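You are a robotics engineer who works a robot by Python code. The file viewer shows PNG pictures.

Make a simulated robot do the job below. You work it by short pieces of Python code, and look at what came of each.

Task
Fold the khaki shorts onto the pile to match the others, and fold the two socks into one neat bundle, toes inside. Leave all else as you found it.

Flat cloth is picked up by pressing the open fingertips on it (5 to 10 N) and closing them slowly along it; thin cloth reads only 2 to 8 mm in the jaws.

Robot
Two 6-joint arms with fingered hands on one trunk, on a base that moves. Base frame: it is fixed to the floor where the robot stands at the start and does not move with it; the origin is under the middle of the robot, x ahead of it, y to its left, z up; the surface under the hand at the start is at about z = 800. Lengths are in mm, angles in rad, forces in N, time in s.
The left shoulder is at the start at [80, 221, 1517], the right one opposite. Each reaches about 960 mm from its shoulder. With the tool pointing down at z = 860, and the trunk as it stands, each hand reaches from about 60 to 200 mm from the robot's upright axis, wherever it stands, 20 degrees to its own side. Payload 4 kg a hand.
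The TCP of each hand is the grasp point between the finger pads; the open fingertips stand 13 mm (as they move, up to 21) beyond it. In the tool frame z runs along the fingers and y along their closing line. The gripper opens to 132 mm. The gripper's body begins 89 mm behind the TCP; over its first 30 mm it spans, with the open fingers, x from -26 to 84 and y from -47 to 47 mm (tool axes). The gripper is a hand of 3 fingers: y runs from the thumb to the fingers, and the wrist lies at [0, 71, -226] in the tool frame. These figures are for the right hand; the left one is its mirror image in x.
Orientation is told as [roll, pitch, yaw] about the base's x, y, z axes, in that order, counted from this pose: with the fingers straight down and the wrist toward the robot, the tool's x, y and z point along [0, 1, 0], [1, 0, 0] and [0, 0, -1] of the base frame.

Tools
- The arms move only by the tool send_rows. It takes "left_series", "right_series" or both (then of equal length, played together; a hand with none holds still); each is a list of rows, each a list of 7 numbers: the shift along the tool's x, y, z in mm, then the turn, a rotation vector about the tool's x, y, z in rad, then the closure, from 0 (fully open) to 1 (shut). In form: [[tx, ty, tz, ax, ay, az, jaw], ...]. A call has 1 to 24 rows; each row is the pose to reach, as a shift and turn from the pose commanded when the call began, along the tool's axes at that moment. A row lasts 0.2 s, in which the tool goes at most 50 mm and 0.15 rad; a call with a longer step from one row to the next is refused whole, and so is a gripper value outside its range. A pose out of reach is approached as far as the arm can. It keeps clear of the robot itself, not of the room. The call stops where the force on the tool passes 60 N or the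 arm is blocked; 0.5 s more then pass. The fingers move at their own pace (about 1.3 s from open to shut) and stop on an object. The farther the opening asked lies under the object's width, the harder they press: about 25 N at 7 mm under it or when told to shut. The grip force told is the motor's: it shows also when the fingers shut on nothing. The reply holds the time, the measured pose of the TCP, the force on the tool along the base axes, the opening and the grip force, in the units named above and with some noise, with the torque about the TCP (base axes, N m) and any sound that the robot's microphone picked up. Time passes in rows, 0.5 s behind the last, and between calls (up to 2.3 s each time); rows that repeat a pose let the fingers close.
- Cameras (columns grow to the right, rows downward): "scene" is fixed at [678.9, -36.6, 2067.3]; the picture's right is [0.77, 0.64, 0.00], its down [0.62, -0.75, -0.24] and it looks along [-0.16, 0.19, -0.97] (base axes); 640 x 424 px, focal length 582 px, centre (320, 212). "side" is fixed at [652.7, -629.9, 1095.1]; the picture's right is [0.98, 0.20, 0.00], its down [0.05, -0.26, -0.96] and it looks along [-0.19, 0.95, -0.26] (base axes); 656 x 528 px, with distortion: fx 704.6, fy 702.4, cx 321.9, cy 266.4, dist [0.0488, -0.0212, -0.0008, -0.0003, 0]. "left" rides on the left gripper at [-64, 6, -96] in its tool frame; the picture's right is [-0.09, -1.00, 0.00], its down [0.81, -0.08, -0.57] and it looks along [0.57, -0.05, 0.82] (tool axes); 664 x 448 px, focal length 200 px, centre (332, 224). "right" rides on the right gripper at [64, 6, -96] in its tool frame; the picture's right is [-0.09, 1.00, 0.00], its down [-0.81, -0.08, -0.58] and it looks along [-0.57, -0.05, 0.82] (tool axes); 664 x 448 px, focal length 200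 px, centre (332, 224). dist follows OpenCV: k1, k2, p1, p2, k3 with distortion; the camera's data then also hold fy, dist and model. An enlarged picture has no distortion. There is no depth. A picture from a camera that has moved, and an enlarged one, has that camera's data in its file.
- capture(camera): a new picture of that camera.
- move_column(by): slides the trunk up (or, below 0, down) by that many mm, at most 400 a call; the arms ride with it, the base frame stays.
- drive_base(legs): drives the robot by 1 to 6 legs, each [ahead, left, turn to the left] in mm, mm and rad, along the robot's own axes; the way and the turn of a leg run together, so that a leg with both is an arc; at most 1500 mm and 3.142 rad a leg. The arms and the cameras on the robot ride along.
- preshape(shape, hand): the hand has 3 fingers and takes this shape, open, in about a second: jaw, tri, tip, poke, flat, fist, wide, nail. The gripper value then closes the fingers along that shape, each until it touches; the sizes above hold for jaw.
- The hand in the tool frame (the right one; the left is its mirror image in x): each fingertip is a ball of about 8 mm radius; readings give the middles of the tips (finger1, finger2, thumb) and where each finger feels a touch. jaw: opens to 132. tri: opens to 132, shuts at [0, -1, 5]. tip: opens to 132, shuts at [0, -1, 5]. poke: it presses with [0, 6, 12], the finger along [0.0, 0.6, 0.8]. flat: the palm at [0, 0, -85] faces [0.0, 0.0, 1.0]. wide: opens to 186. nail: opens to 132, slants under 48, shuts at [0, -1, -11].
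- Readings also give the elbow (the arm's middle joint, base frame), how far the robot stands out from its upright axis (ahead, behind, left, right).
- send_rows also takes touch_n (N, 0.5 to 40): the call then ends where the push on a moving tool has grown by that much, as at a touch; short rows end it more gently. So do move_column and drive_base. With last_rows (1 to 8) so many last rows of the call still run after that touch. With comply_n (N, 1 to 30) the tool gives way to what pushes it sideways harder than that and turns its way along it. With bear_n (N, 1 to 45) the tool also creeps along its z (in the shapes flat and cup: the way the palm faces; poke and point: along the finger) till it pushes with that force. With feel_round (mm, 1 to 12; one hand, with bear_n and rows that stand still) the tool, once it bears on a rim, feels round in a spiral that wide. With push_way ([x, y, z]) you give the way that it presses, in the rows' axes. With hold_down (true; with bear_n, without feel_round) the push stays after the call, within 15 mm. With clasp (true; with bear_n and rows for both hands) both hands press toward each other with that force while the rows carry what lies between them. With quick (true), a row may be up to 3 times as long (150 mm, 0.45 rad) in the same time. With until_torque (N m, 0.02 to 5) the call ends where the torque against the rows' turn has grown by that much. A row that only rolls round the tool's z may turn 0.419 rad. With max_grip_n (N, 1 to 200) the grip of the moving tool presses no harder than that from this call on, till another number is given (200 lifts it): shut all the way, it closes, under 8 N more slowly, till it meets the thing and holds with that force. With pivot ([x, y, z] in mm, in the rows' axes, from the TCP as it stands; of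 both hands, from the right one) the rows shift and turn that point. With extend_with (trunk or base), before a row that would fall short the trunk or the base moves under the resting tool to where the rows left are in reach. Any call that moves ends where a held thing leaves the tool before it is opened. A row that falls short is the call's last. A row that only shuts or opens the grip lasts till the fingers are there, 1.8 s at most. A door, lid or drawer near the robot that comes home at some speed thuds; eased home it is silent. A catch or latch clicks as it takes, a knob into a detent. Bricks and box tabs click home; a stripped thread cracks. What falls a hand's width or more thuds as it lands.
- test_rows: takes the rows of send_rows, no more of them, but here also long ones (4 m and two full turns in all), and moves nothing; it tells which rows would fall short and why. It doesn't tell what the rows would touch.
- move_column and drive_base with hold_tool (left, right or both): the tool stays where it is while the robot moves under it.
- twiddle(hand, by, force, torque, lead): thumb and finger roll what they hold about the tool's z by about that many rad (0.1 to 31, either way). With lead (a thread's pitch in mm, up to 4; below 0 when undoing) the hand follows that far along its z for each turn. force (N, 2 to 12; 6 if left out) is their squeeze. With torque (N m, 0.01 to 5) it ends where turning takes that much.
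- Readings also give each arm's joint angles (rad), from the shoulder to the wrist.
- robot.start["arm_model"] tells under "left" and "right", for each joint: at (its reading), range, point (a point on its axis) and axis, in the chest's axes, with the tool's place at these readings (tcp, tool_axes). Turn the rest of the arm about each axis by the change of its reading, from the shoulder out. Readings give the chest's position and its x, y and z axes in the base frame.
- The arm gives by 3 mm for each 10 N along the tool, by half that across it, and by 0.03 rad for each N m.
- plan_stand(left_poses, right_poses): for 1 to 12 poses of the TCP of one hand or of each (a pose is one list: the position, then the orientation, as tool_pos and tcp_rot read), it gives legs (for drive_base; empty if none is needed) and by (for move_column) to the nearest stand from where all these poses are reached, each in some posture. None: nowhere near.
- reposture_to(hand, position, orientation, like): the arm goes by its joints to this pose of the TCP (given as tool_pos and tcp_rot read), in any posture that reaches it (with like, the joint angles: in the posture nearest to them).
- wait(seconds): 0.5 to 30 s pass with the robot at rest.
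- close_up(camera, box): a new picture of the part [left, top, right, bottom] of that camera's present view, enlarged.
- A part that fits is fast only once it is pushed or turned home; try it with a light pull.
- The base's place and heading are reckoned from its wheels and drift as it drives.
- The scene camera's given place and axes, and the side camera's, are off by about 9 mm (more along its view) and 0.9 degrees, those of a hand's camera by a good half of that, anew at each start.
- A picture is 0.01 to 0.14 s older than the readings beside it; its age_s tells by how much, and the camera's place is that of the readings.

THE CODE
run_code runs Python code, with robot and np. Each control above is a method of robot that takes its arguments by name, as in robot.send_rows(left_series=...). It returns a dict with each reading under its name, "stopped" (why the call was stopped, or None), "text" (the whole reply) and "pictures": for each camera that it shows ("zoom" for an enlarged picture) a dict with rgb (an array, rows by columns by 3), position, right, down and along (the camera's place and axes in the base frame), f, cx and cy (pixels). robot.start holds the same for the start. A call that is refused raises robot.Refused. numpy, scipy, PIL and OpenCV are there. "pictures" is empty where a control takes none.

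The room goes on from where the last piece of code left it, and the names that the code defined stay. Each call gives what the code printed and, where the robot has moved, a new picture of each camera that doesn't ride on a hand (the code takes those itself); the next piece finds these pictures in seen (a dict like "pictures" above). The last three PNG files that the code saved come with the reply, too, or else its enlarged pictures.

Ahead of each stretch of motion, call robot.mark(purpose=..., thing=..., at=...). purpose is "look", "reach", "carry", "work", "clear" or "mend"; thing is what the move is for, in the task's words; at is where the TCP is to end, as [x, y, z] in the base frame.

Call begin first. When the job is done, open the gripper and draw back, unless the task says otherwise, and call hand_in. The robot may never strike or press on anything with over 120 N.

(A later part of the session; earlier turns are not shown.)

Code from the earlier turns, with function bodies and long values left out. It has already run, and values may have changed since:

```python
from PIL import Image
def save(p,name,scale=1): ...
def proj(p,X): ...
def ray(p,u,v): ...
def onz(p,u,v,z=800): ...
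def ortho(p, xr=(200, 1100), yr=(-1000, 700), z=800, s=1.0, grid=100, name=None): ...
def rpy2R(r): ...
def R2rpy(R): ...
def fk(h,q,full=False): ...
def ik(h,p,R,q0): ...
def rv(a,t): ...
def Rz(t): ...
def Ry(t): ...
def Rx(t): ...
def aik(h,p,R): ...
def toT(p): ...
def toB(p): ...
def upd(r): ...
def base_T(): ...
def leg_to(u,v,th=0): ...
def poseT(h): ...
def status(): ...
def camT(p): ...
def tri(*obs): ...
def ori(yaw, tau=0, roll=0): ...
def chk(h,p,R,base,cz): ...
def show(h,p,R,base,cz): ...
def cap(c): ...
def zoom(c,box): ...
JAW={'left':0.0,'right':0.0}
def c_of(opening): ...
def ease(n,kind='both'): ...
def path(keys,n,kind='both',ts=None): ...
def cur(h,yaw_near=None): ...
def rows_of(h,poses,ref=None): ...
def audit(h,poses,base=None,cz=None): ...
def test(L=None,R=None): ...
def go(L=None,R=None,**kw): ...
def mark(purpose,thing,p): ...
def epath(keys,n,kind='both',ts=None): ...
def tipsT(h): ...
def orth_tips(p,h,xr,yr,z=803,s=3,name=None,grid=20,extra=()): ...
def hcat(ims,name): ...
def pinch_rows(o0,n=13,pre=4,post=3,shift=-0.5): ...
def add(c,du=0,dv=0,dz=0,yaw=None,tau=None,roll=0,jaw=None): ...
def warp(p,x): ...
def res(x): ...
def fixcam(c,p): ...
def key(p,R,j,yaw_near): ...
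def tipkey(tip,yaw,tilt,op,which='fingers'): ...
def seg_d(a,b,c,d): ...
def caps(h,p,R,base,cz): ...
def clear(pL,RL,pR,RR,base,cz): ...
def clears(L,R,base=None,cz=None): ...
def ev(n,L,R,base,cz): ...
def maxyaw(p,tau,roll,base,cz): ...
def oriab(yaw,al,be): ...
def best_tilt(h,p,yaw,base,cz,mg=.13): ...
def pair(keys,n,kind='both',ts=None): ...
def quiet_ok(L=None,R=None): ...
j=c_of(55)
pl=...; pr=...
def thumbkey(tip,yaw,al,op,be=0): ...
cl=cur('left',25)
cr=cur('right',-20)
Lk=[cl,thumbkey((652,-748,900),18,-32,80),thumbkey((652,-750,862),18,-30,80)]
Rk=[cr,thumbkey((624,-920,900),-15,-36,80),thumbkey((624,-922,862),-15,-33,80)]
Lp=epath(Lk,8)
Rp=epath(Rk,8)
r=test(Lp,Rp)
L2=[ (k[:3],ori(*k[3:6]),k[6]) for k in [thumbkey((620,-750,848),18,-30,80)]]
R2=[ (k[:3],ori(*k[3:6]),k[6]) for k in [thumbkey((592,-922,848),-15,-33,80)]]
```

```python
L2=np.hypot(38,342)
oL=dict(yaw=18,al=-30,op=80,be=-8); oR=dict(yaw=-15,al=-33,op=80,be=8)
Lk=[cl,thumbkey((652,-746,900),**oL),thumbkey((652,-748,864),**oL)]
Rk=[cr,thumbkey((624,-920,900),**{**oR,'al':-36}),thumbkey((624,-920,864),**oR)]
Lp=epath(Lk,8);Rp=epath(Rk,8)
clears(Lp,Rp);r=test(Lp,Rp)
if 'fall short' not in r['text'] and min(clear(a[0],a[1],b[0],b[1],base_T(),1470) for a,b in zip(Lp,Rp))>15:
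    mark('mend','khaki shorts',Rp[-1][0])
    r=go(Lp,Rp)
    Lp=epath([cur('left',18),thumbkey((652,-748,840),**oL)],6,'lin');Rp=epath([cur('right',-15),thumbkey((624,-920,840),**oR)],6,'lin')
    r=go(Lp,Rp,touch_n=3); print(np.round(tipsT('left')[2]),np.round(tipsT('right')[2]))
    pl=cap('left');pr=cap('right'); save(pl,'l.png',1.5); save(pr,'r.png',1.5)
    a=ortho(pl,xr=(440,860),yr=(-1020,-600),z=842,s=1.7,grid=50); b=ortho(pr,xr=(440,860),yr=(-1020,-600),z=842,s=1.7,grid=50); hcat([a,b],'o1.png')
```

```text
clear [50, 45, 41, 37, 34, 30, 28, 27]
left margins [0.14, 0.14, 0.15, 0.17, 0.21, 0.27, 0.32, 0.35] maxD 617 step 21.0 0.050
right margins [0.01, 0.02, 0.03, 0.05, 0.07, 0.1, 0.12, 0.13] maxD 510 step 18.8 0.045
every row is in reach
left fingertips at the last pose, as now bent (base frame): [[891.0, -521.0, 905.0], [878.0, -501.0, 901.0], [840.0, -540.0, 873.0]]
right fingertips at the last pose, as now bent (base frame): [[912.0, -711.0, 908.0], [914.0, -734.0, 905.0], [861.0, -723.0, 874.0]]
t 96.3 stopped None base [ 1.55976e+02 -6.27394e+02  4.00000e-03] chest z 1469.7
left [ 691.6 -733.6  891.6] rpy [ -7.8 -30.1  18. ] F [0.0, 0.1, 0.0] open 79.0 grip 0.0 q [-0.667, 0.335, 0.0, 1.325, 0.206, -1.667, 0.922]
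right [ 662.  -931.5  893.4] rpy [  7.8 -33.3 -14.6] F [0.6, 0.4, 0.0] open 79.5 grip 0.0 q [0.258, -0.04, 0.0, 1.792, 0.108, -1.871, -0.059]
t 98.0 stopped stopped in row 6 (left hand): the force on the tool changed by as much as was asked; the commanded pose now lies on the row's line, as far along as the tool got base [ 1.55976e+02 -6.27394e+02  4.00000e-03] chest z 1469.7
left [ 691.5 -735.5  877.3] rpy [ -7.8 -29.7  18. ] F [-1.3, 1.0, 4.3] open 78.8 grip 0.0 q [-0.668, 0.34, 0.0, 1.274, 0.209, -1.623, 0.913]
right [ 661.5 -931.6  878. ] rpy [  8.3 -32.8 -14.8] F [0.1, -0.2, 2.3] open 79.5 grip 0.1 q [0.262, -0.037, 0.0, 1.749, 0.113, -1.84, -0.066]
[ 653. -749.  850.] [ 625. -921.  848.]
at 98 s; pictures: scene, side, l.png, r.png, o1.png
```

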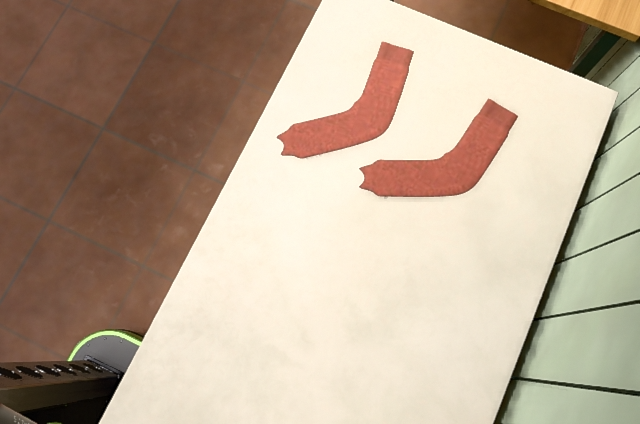

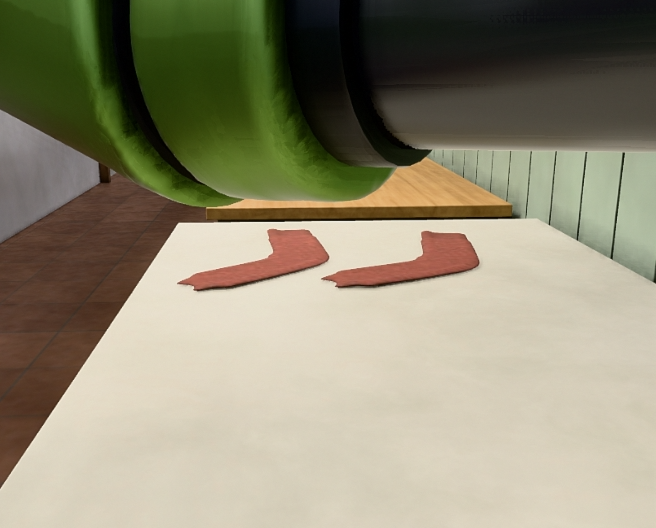

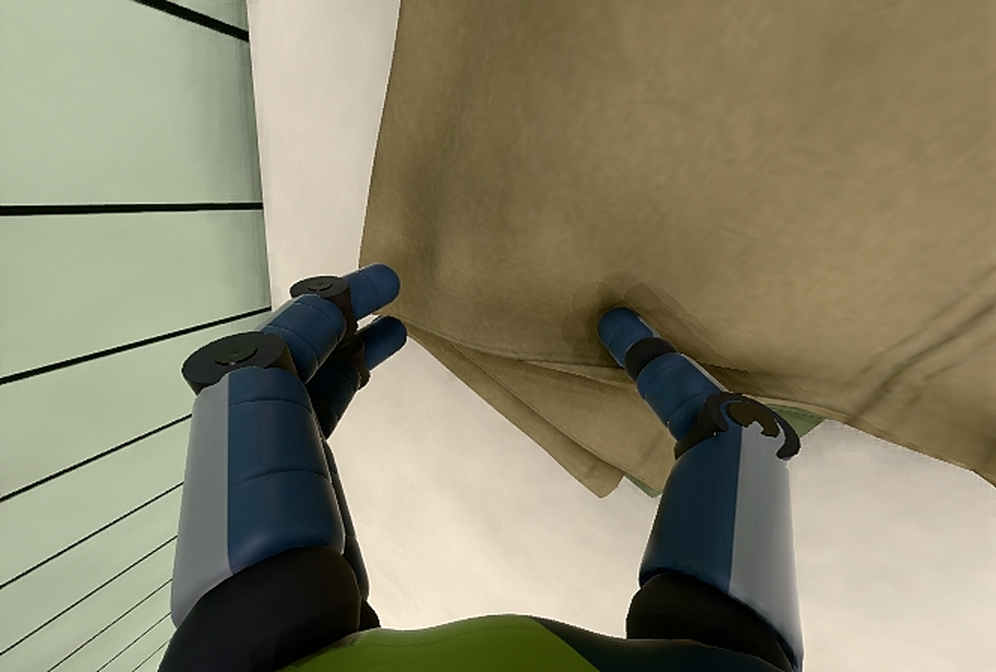

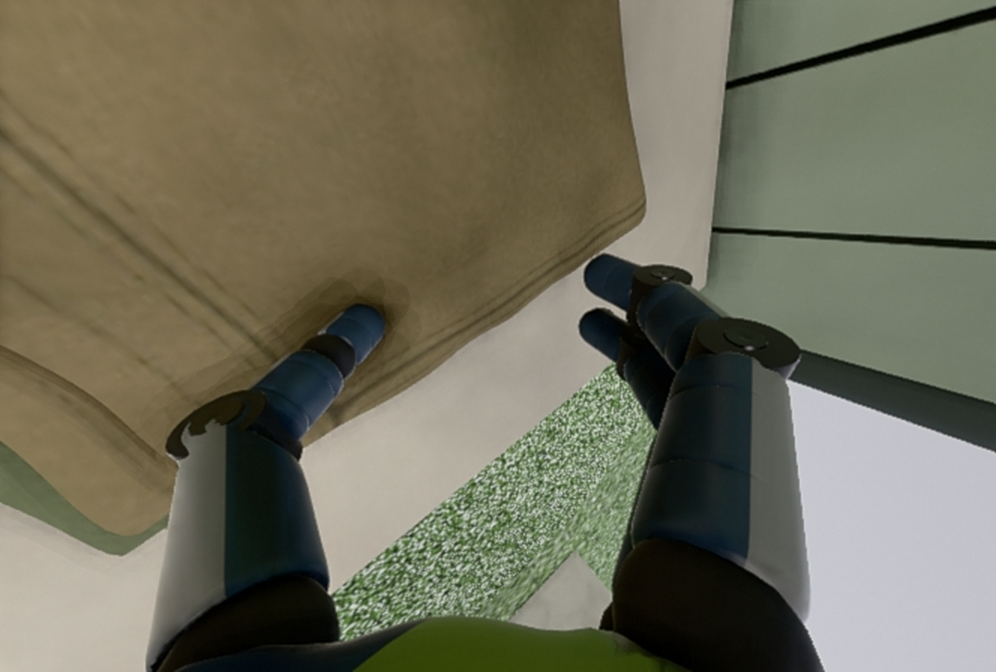

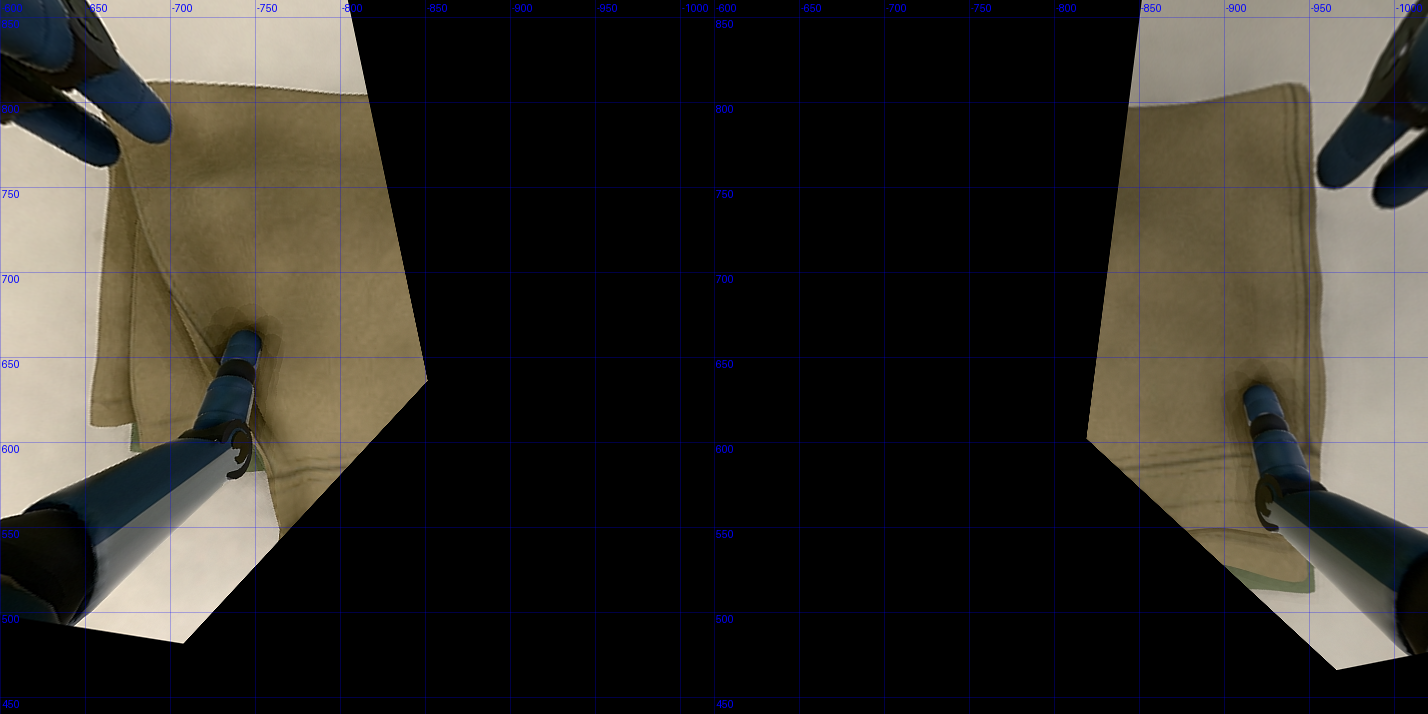

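```python
def shiftp(h,d,n):
    p,R=poseT(h); return [(p+np.array(d,float)*t,R,JAW[h]) for t in ease(n,'lin')]
Lp=shiftp('left',(-13,0,-.2),4);Rp=shiftp('right',(-13,0,-.9),4)
pl0_,pr0_=pl,pr
mark('mend','khaki shorts',Rp[-1][0]-np.array([17,0,0]))
r=go(Lp,Rp)
pl=cap('left');pr=cap('right'); save(pl,'l.png',1.5); save(pr,'r.png',1.5)
a=ortho(pl,xr=(440,860),yr=(-1020,-600),z=842,s=1.7,grid=50); b=ortho(pr,xr=(440,860),yr=(-1020,-600),z=842,s=1.7,grid=50); hcat([a,b],'o1.png')
```

```text
t 99.4 stopped None base [ 1.55976e+02 -6.27394e+02  4.00000e-03] chest z 1469.8
left [ 677.8 -735.1  876. ] rpy [ -7.9 -30.   18.1] F [2.0, 0.3, 1.6] open 79.4 grip 0.0 q [-0.684, 0.305, 0.0, 1.323, 0.208, -1.632, 0.934]
right [ 649.7 -931.2  878.4] rpy [  8.2 -32.9 -14.9] F [1.9, 0.6, 1.5] open 78.1 grip 0.0 q [0.272, -0.07, 0.0, 1.782, 0.113, -1.836, -0.075]
at 99 s; pictures: scene, side, l.png, r.png, o1.png
```

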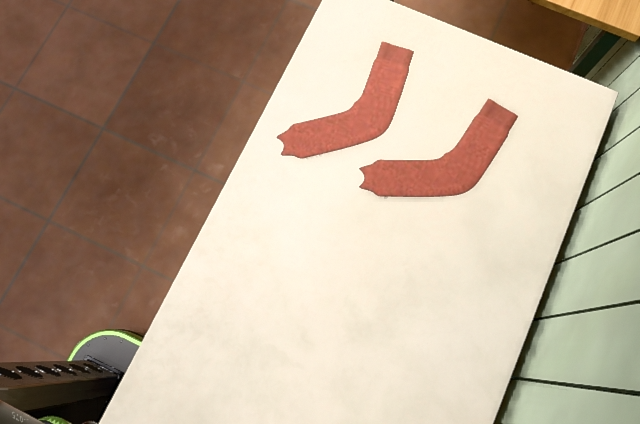

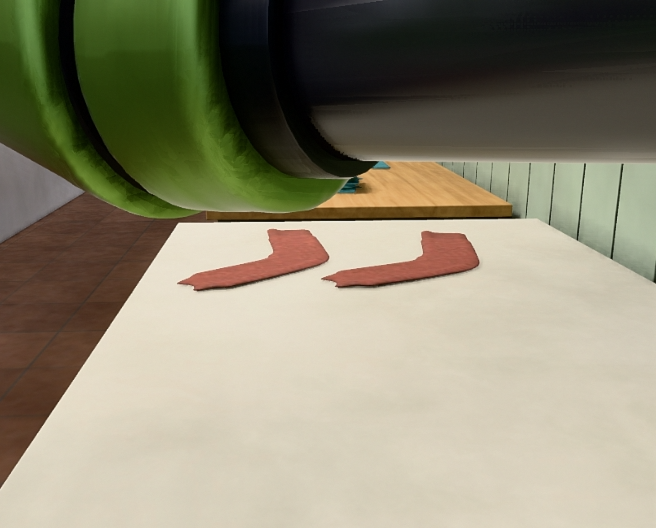

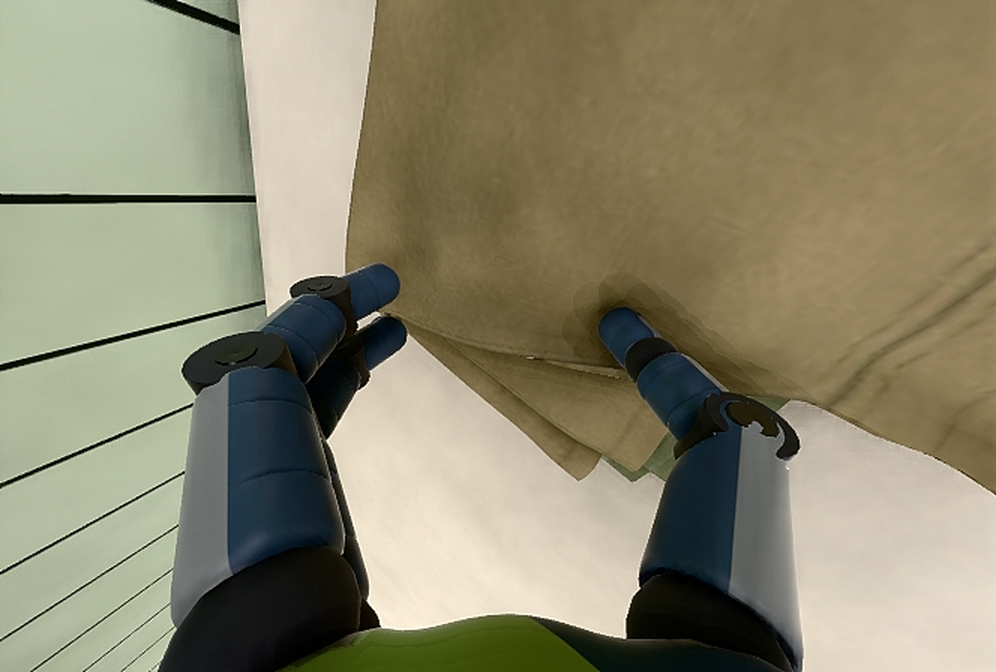

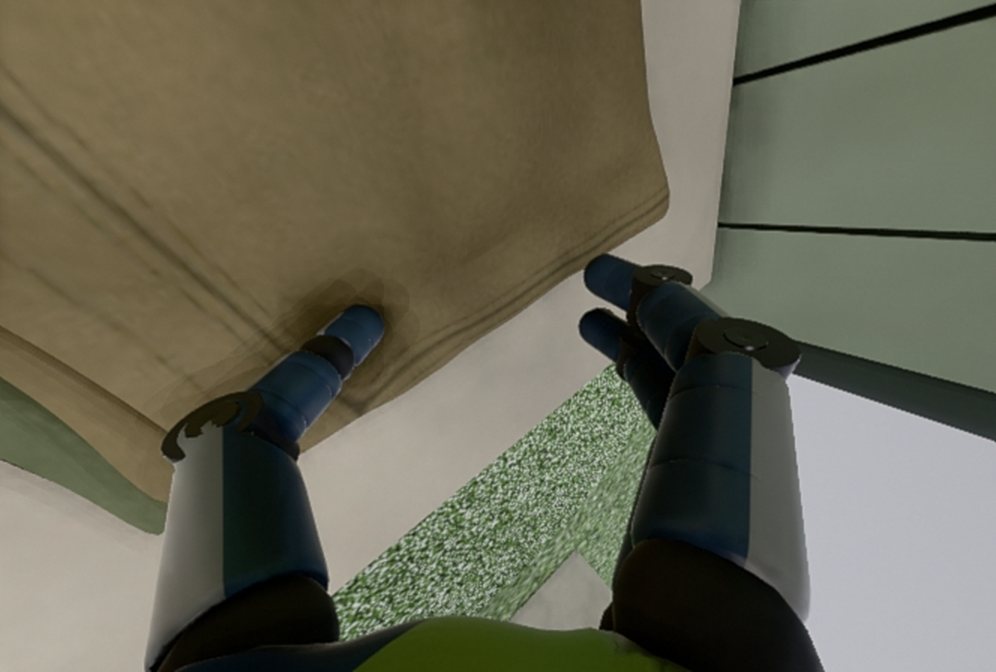

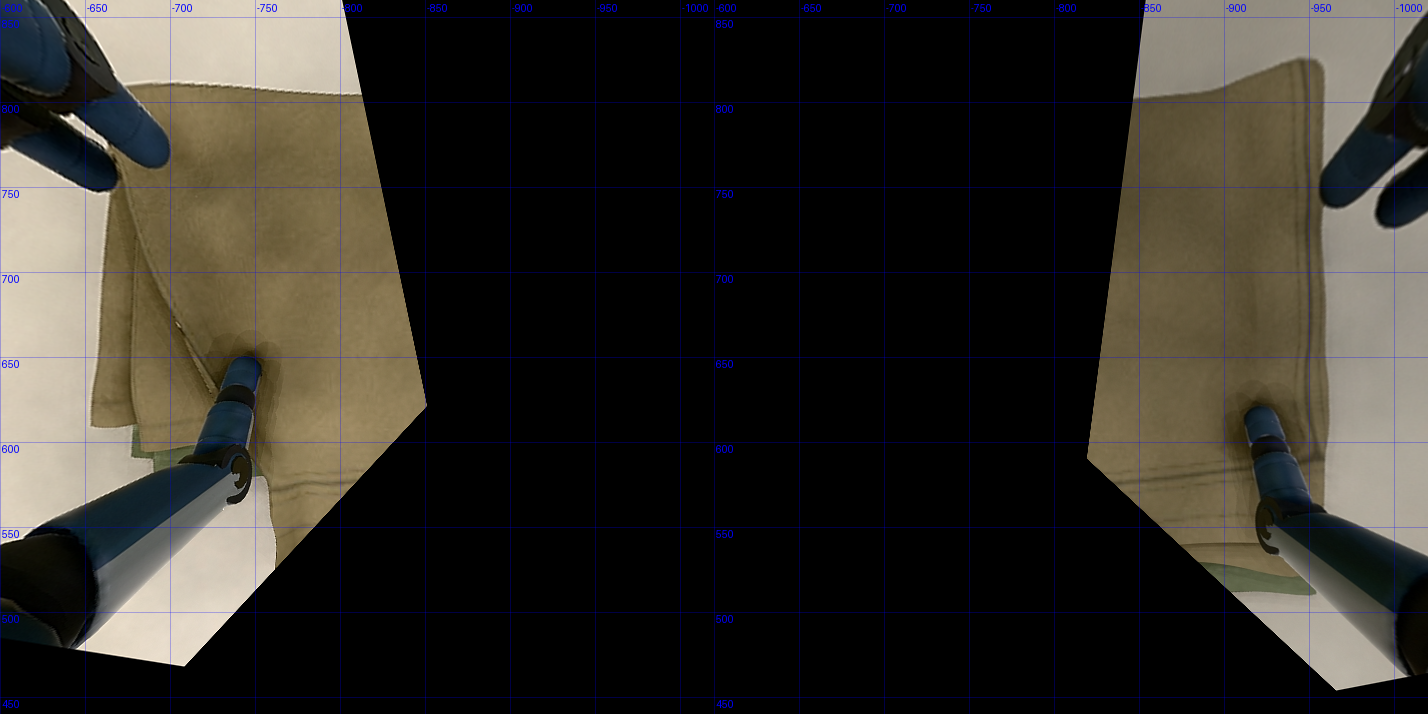

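```python
jo=c_of(72)
cl=cur('left',18);cr=cur('right',-15)
Lk=[cl,add(cl,5,2,30,roll=cl[5],jaw=cl[6]),(770,-725,925,52,-26,-4,jo),(830,-727,905,84,-14,0,jo),(832,-727,884,84,-12,0,jo)]
Rk=[cr,add(cr,5,0,30,roll=cr[5],tau=cr[4]-3,jaw=cr[6]),(760,-905,925,-50,-28,4,jo),(830,-886,905,-84,-14,0,jo),(832,-885,884,-84,-12,0,jo)]
Lp=epath(Lk,14);Rp=epath(Rk,14)
clears(Lp,Rp);r=test(Lp,Rp)
if 'fall short' not in r['text']:
    mark('mend','khaki shorts',(832,-885,824))
    r=go(Lp,Rp)
    pl=cap('left');pr=cap('right'); save(pl,'l.png',1.5); save(pr,'r.png',1.5)
    a=orth_tips(pl,'left',(440,900),(-1020,-600),z=845,s=1.7,grid=50); b=orth_tips(pr,'right',(440,900),(-1020,-600),z=845,s=1.7,grid=50); hcat([a,b],'o1.png')
```

```text
clear [29, 31, 36, 42, 50, 60, 71, 74, 64, 56, 49, 43, 40, 40]
left margins [0.35, 0.3, 0.33, 0.38, 0.44, 0.5, 0.57, 0.63, 0.7, 0.77, 0.84, 0.81, 0.61, 0.47] maxD 713 step 22.4 0.127
right margins [0.16, 0.13, 0.09, 0.07, 0.07, 0.09, 0.12, 0.16, 0.22, 0.28, 0.35, 0.41, 0.44, 0.47] maxD 674 step 23.0 0.134
every row is in reach
left fingertips at the last pose, as now bent (base frame): [[999.0, -432.0, 883.0], [976.0, -437.0, 878.0], [1003.0, -530.0, 880.0]]
right fingertips at the last pose, as now bent (base frame): [[1065.0, -674.0, 882.0], [1043.0, -682.0, 876.0], [1019.0, -588.0, 878.0]]
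t 103.8 stopped None base [ 1.55976e+02 -6.27394e+02  4.00000e-03] chest z 1470.2
left [ 833.6 -726.4  885.8] rpy [-12.1  -1.   84.2] F [0.2, -0.1, 0.4] open 71.8 grip 0.0 q [-0.419, 0.724, 0.0, 0.642, 0.682, -1.049, 1.555]
right [ 831.8 -884.5  883.4] rpy [ 11.9  -1.4 -84.4] F [0.2, 0.5, -0.2] open 73.0 grip 0.2 q [0.183, 0.531, 0.0, 0.977, 0.698, -1.545, 1.175]
at 104 s; pictures: scene, side, l.png, r.png, o1.png
```

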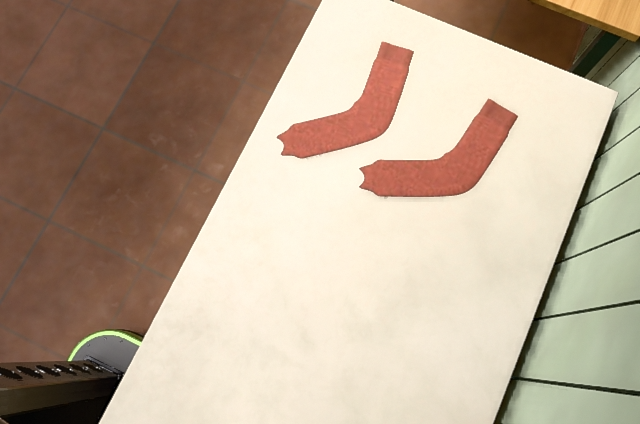

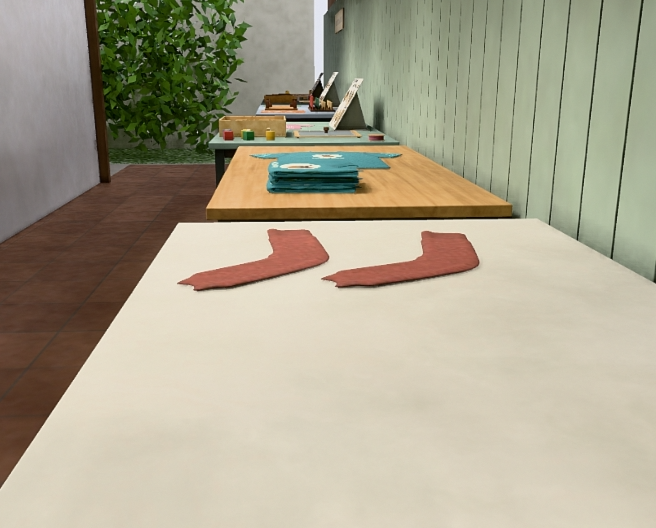

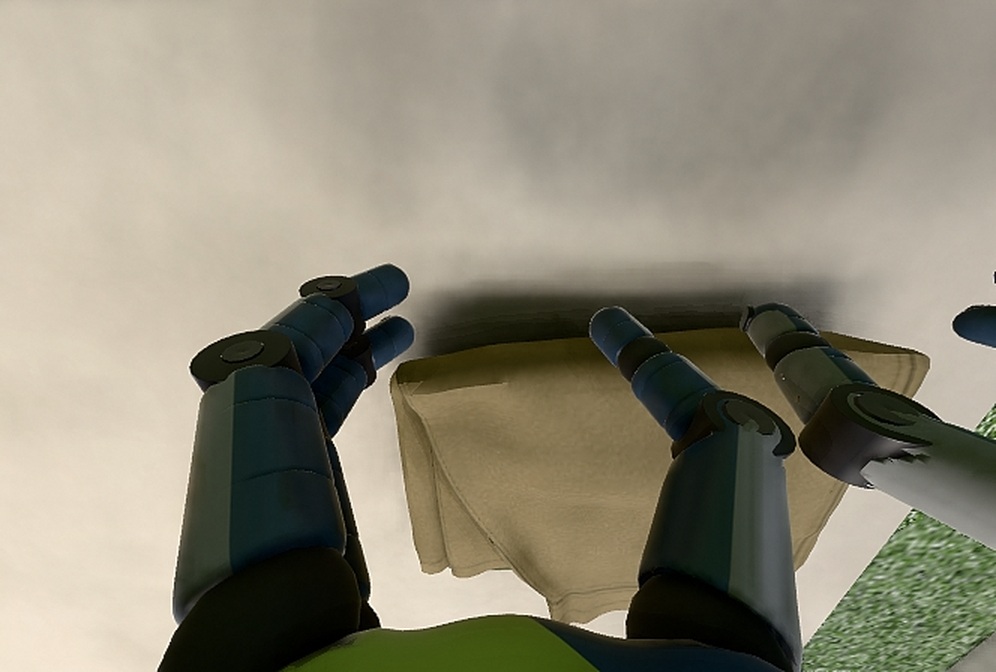

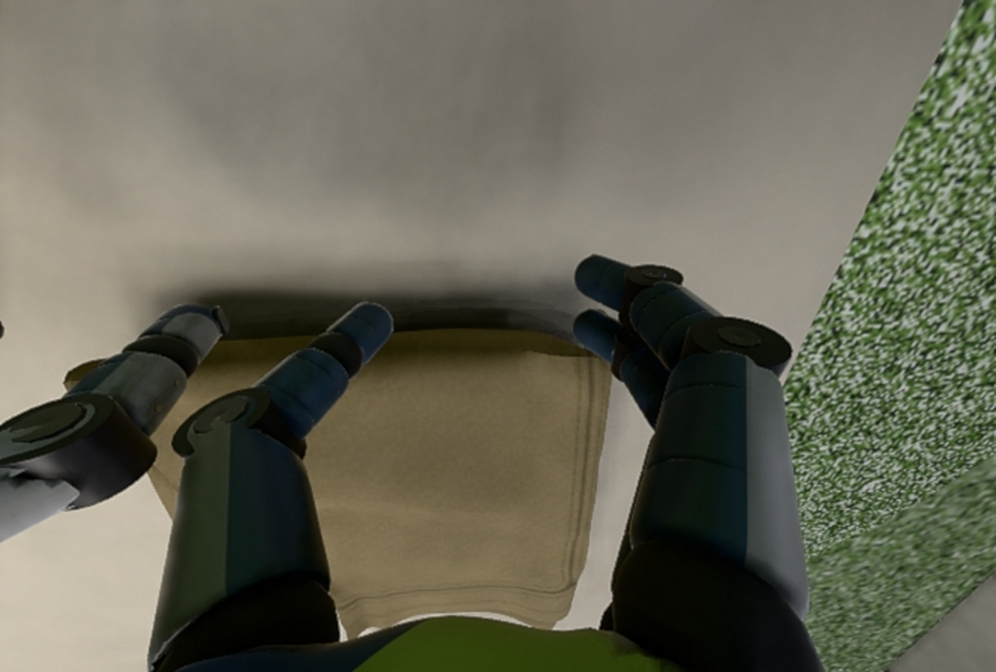

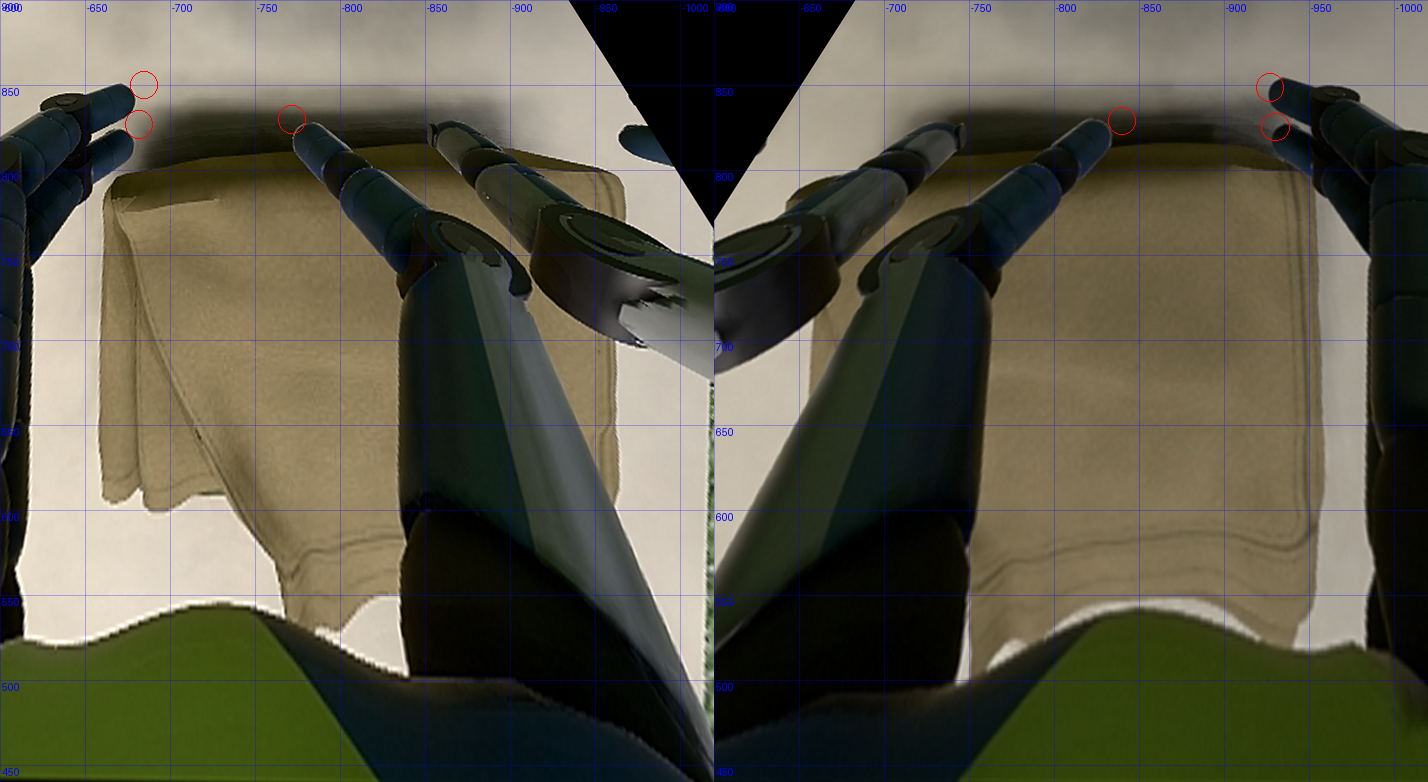

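```python
plA,prA=pl,pr
r=upd(robot.move_column(by=-62)); status()
Lp=shiftp('left',(-27,0,0),6);Rp=shiftp('right',(-25,0,0),6)
mark('mend','khaki shorts',Rp[-1][0]-np.array([22,0,0]))
plB,prB=cap('left'),cap('right')
r=go(Lp,Rp)
pl=cap('left');pr=cap('right'); save(pl,'l.png',1.5); save(pr,'r.png',1.5)
a=ortho(plB,xr=(440,900),yr=(-900,-600),z=842,s=1.3,grid=50); b=ortho(pl,xr=(440,900),yr=(-900,-600),z=842,s=1.3,grid=50)
c=ortho(prB,xr=(440,900),yr=(-1020,-720),z=842,s=1.3,grid=50); d=ortho(pr,xr=(440,900),yr=(-1020,-720),z=842,s=1.3,grid=50); hcat([a,b,c,d],'o1.png')
```

```text
t 105.2 stopped None base [ 1.55976e+02 -6.27394e+02  4.00000e-03] chest z 1409.1
left [ 833.8 -727.3  822.8] rpy [-12.1  -1.   84.2] F [-0.6, -0.2, -1.0] open 71.8 grip 0.1 q [-0.419, 0.726, 0.0, 0.641, 0.684, -1.049, 1.555]
right [ 832.3 -884.3  821.6] rpy [ 11.9  -1.4 -84.4] F [0.1, 0.0, 0.3] open 73.0 grip 0.1 q [0.183, 0.529, 0.0, 0.981, 0.698, -1.545, 1.176]
t 106.8 stopped None base [ 1.55976e+02 -6.27394e+02  4.00000e-03] chest z 1409.2
left [ 806.  -726.1  823.6] rpy [-12.1  -1.   84.2] F [0.5, 0.6, 0.1] open 71.8 grip 0.1 q [-0.436, 0.604, 0.0, 0.857, 0.648, -1.112, 1.637]
right [ 807.4 -884.5  821.9] rpy [ 11.9  -1.4 -84.4] F [-0.6, 0.5, 0.2] open 72.5 grip 0.0 q [0.194, 0.445, 0.0, 1.117, 0.698, -1.592, 1.203]
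at 107 s; pictures: scene, side, l.png, r.png, o1.png
```

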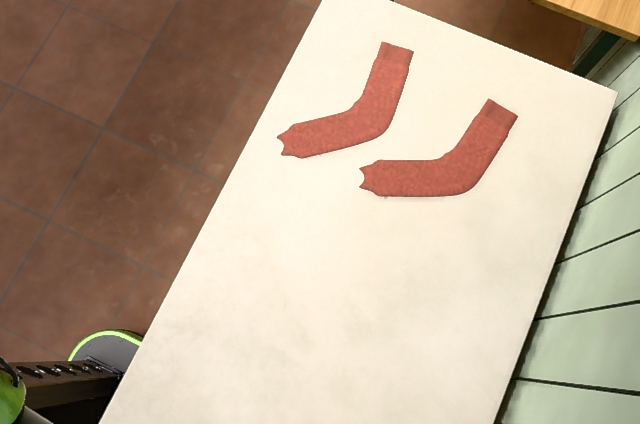

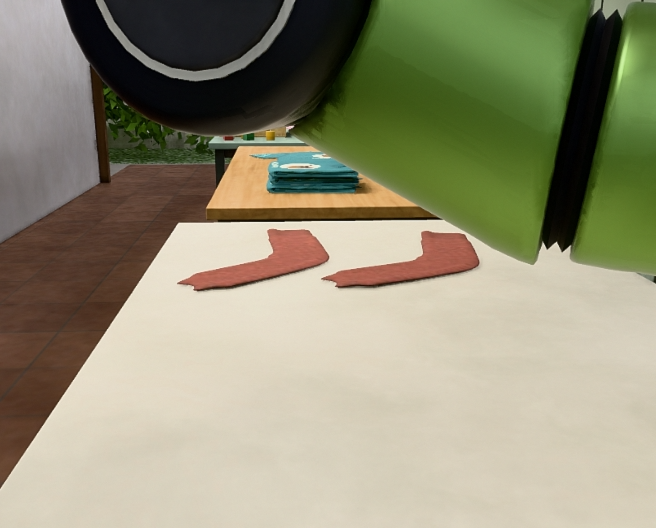

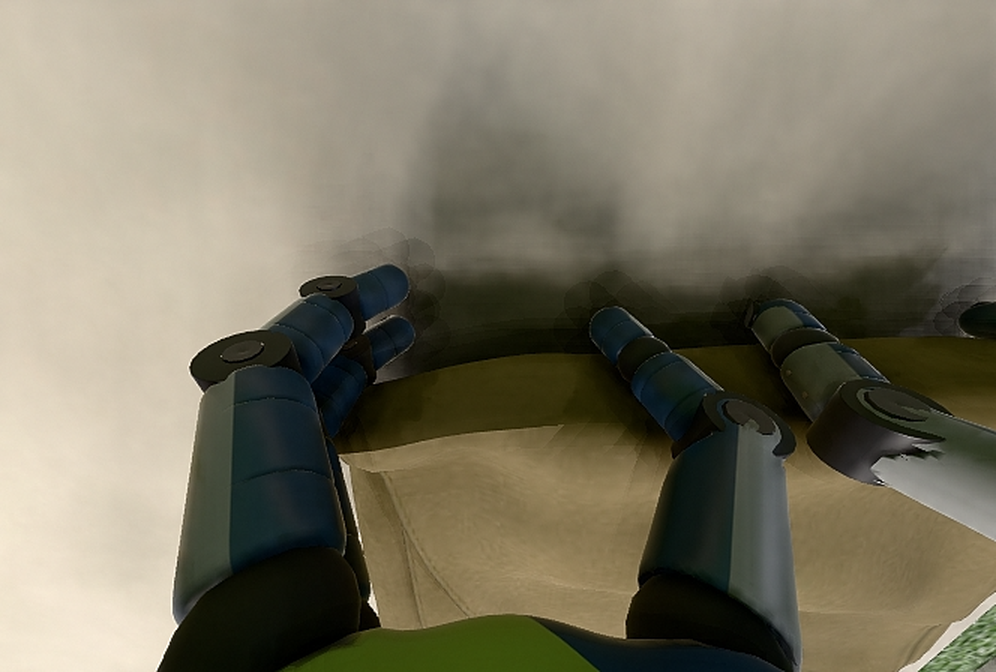

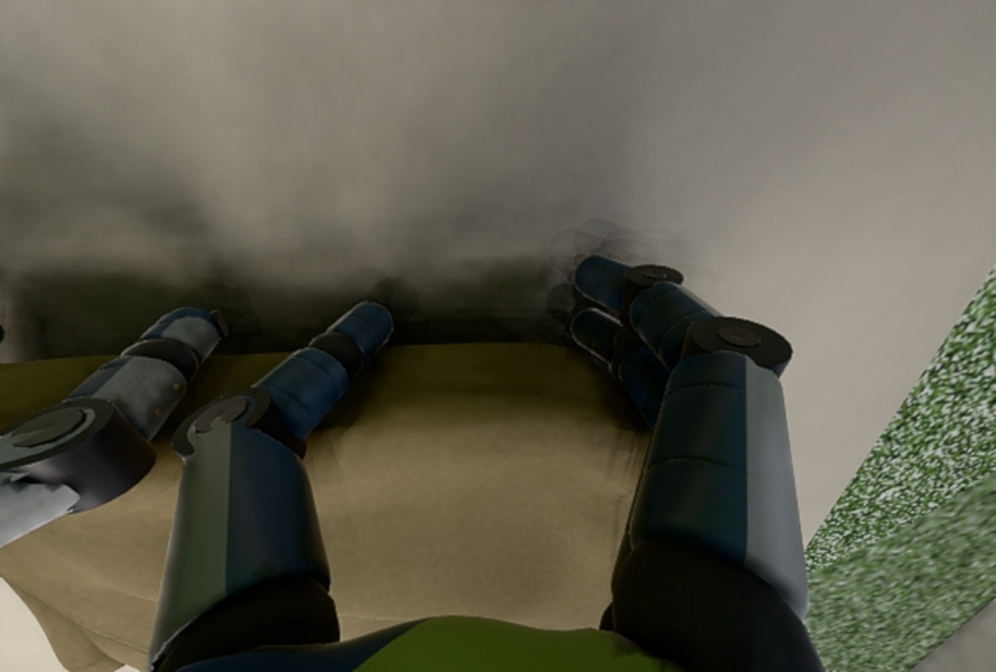

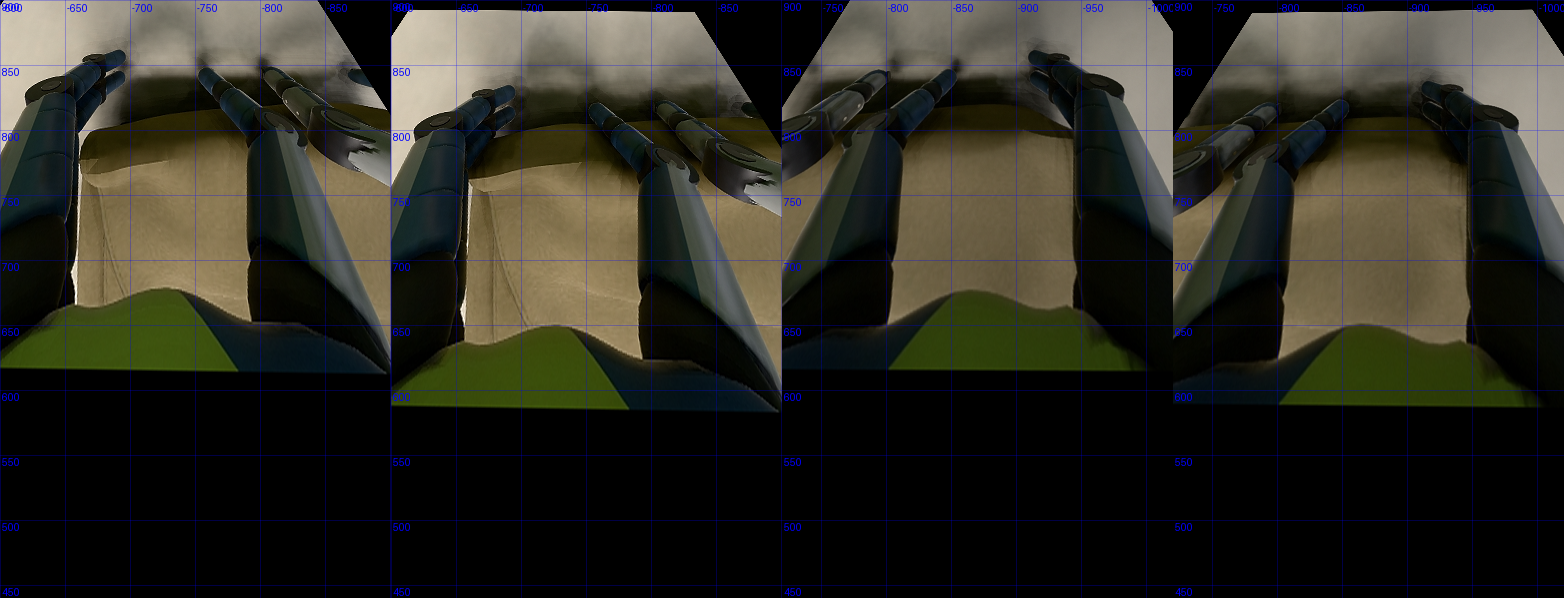

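```python
a=ortho(prB,xr=(560,860),yr=(-800,-560),z=835,s=2.6,grid=20); b=ortho(pr,xr=(560,860),yr=(-800,-560),z=835,s=2.6,grid=20); hcat([a,b],'o1.png')
a=ortho(plB,xr=(560,860),yr=(-1040,-800),z=845,s=2.6,grid=20); b=ortho(pl,xr=(560,860),yr=(-1040,-800),z=845,s=2.6,grid=20); hcat([a,b],'o2.png')
hcat([Image.fromarray(plB['rgb'].astype('uint8')).resize((830,560)),Image.fromarray(prB['rgb'].astype('uint8')).resize((830,560))],'z.png')
```

```text
at 107 s; pictures: o1.png, o2.png, z.png
```

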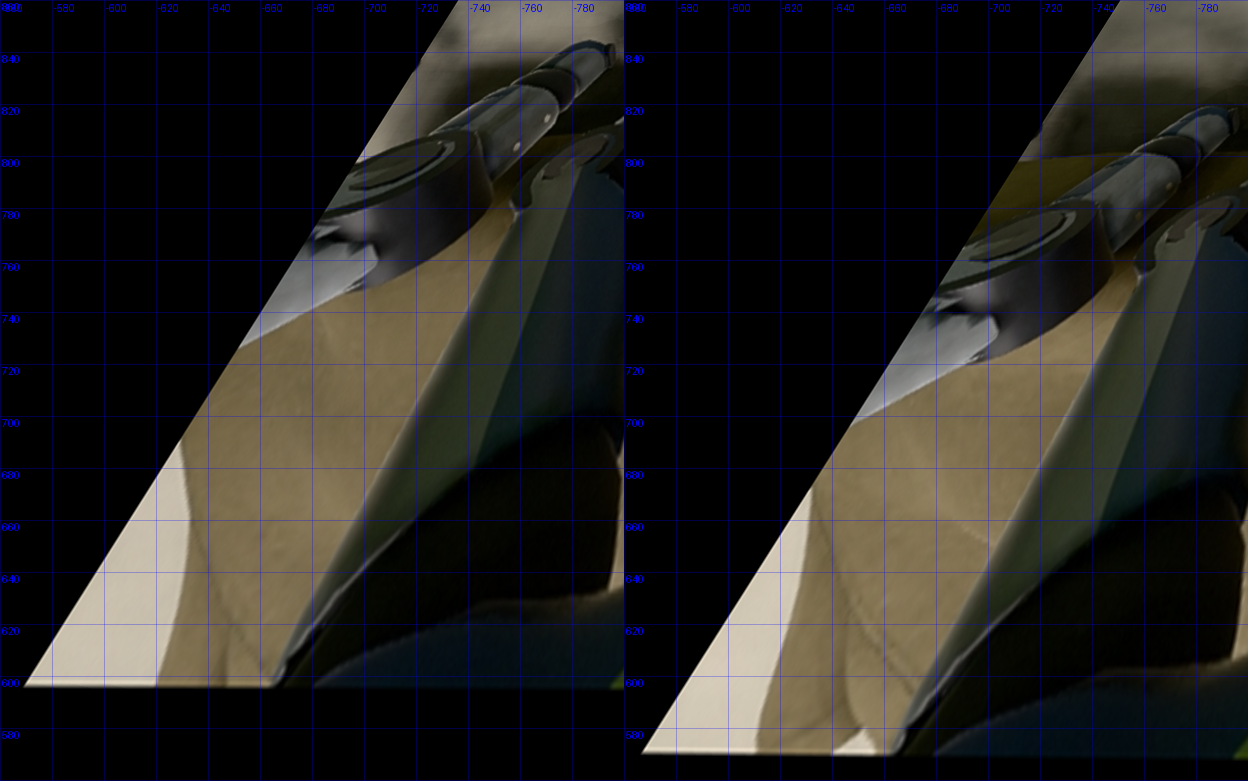

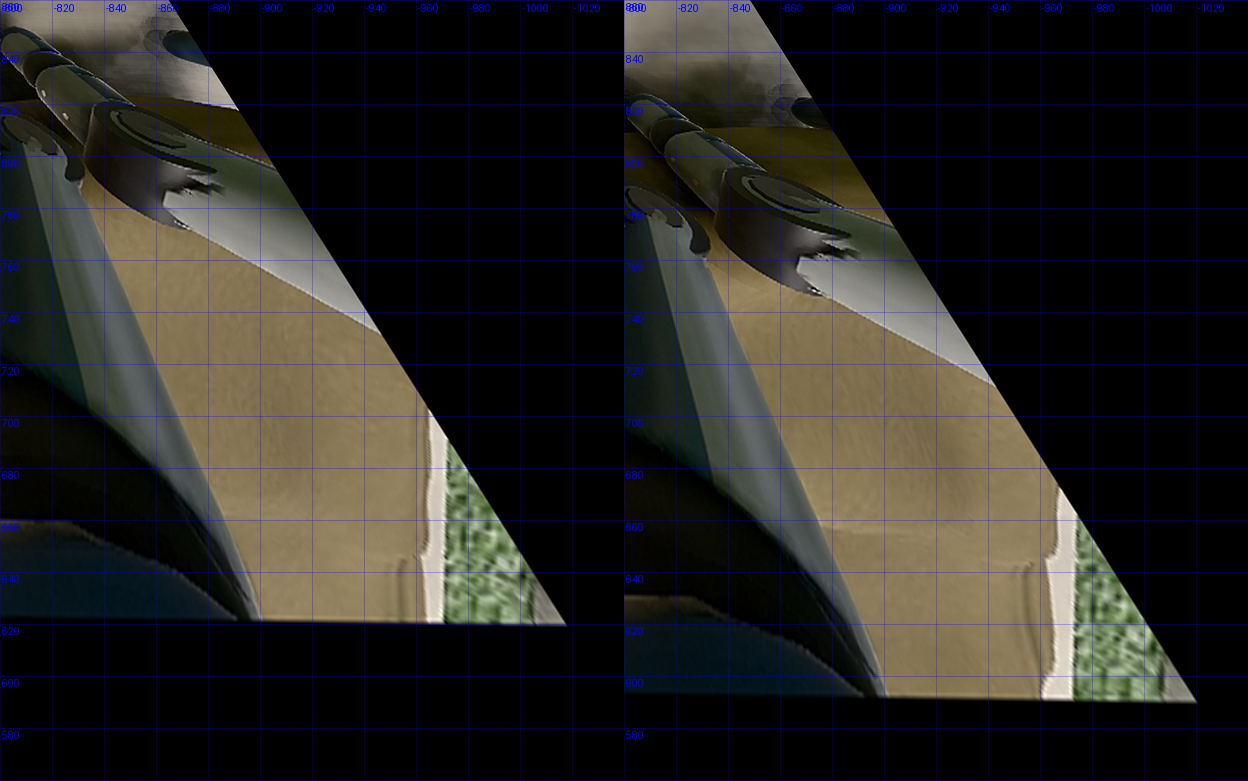

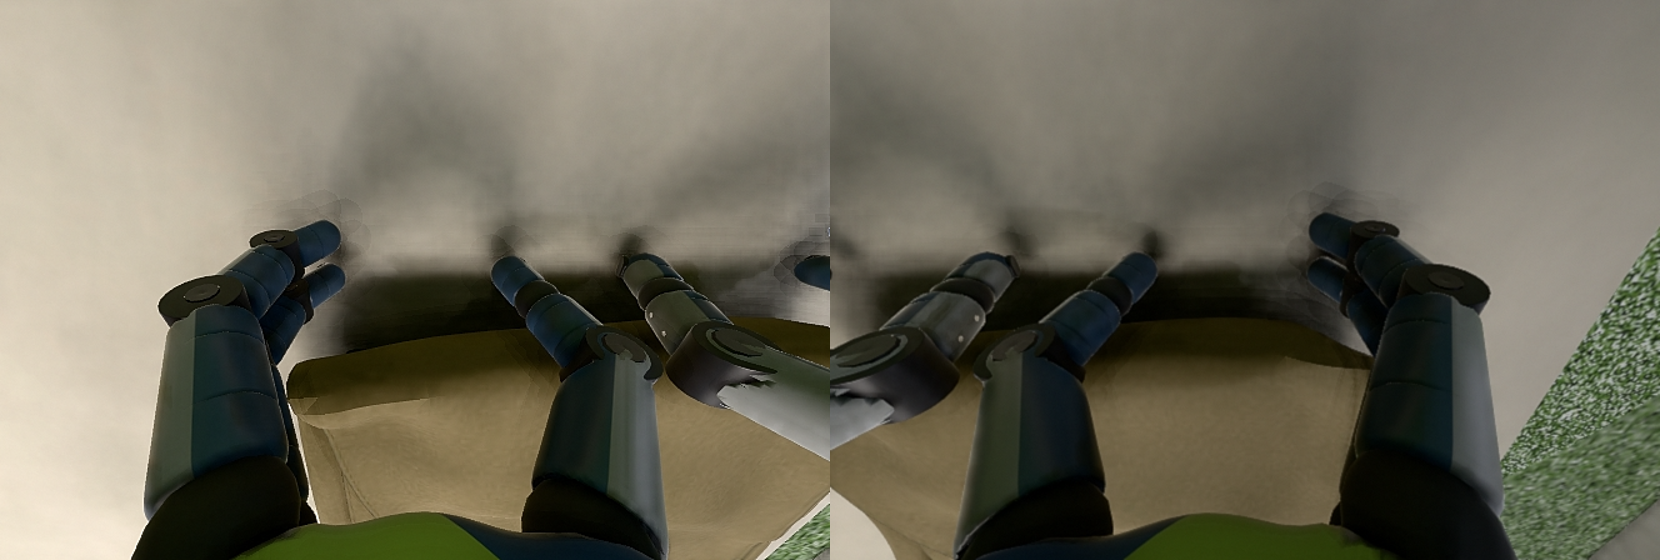

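```python
plC,prC=pl,pr
Lp=shiftp('left',(-18,0,0),5);Rp=shiftp('right',(-19,0,0),5)
r=go(Lp,Rp,touch_n=5); print(np.round(tipsT('left')),np.round(tipsT('right')))
pl=cap('left');pr=cap('right'); save(pl,'l.png',1.5); save(pr,'r.png',1.5)
a=ortho(prC,xr=(520,860),yr=(-800,-560),z=835,s=2.2,grid=20); b=ortho(pr,xr=(520,860),yr=(-800,-560),z=835,s=2.2,grid=20)
c=ortho(pl,xr=(520,860),yr=(-1040,-800),z=845,s=2.2,grid=20); hcat([a,b,c],'o1.png')
```

```text
t 108.4 stopped None base [ 1.55976e+02 -6.27394e+02  4.00000e-03] chest z 1409.2
left [ 787.6 -725.3  823.9] rpy [-12.1  -1.   84.2] F [1.6, 0.2, 0.2] open 72.4 grip 0.1 q [-0.45, 0.538, 0.0, 0.972, 0.63, -1.141, 1.681]
right [ 788.5 -883.4  820. ] rpy [ 11.7  -1.4 -84.4] F [1.9, 2.2, 0.8] open 72.5 grip 0.1 q [0.199, 0.386, 0.0, 1.208, 0.7, -1.618, 1.218]
[[ 804. -684.  822.]
 [ 781. -681.  818.]
 [ 784. -771.  819.]] [[ 805. -926.  819.]
 [ 782. -929.  814.]
 [ 785. -839.  815.]]
at 108 s; pictures: scene, side, l.png, r.png, o1.png
```

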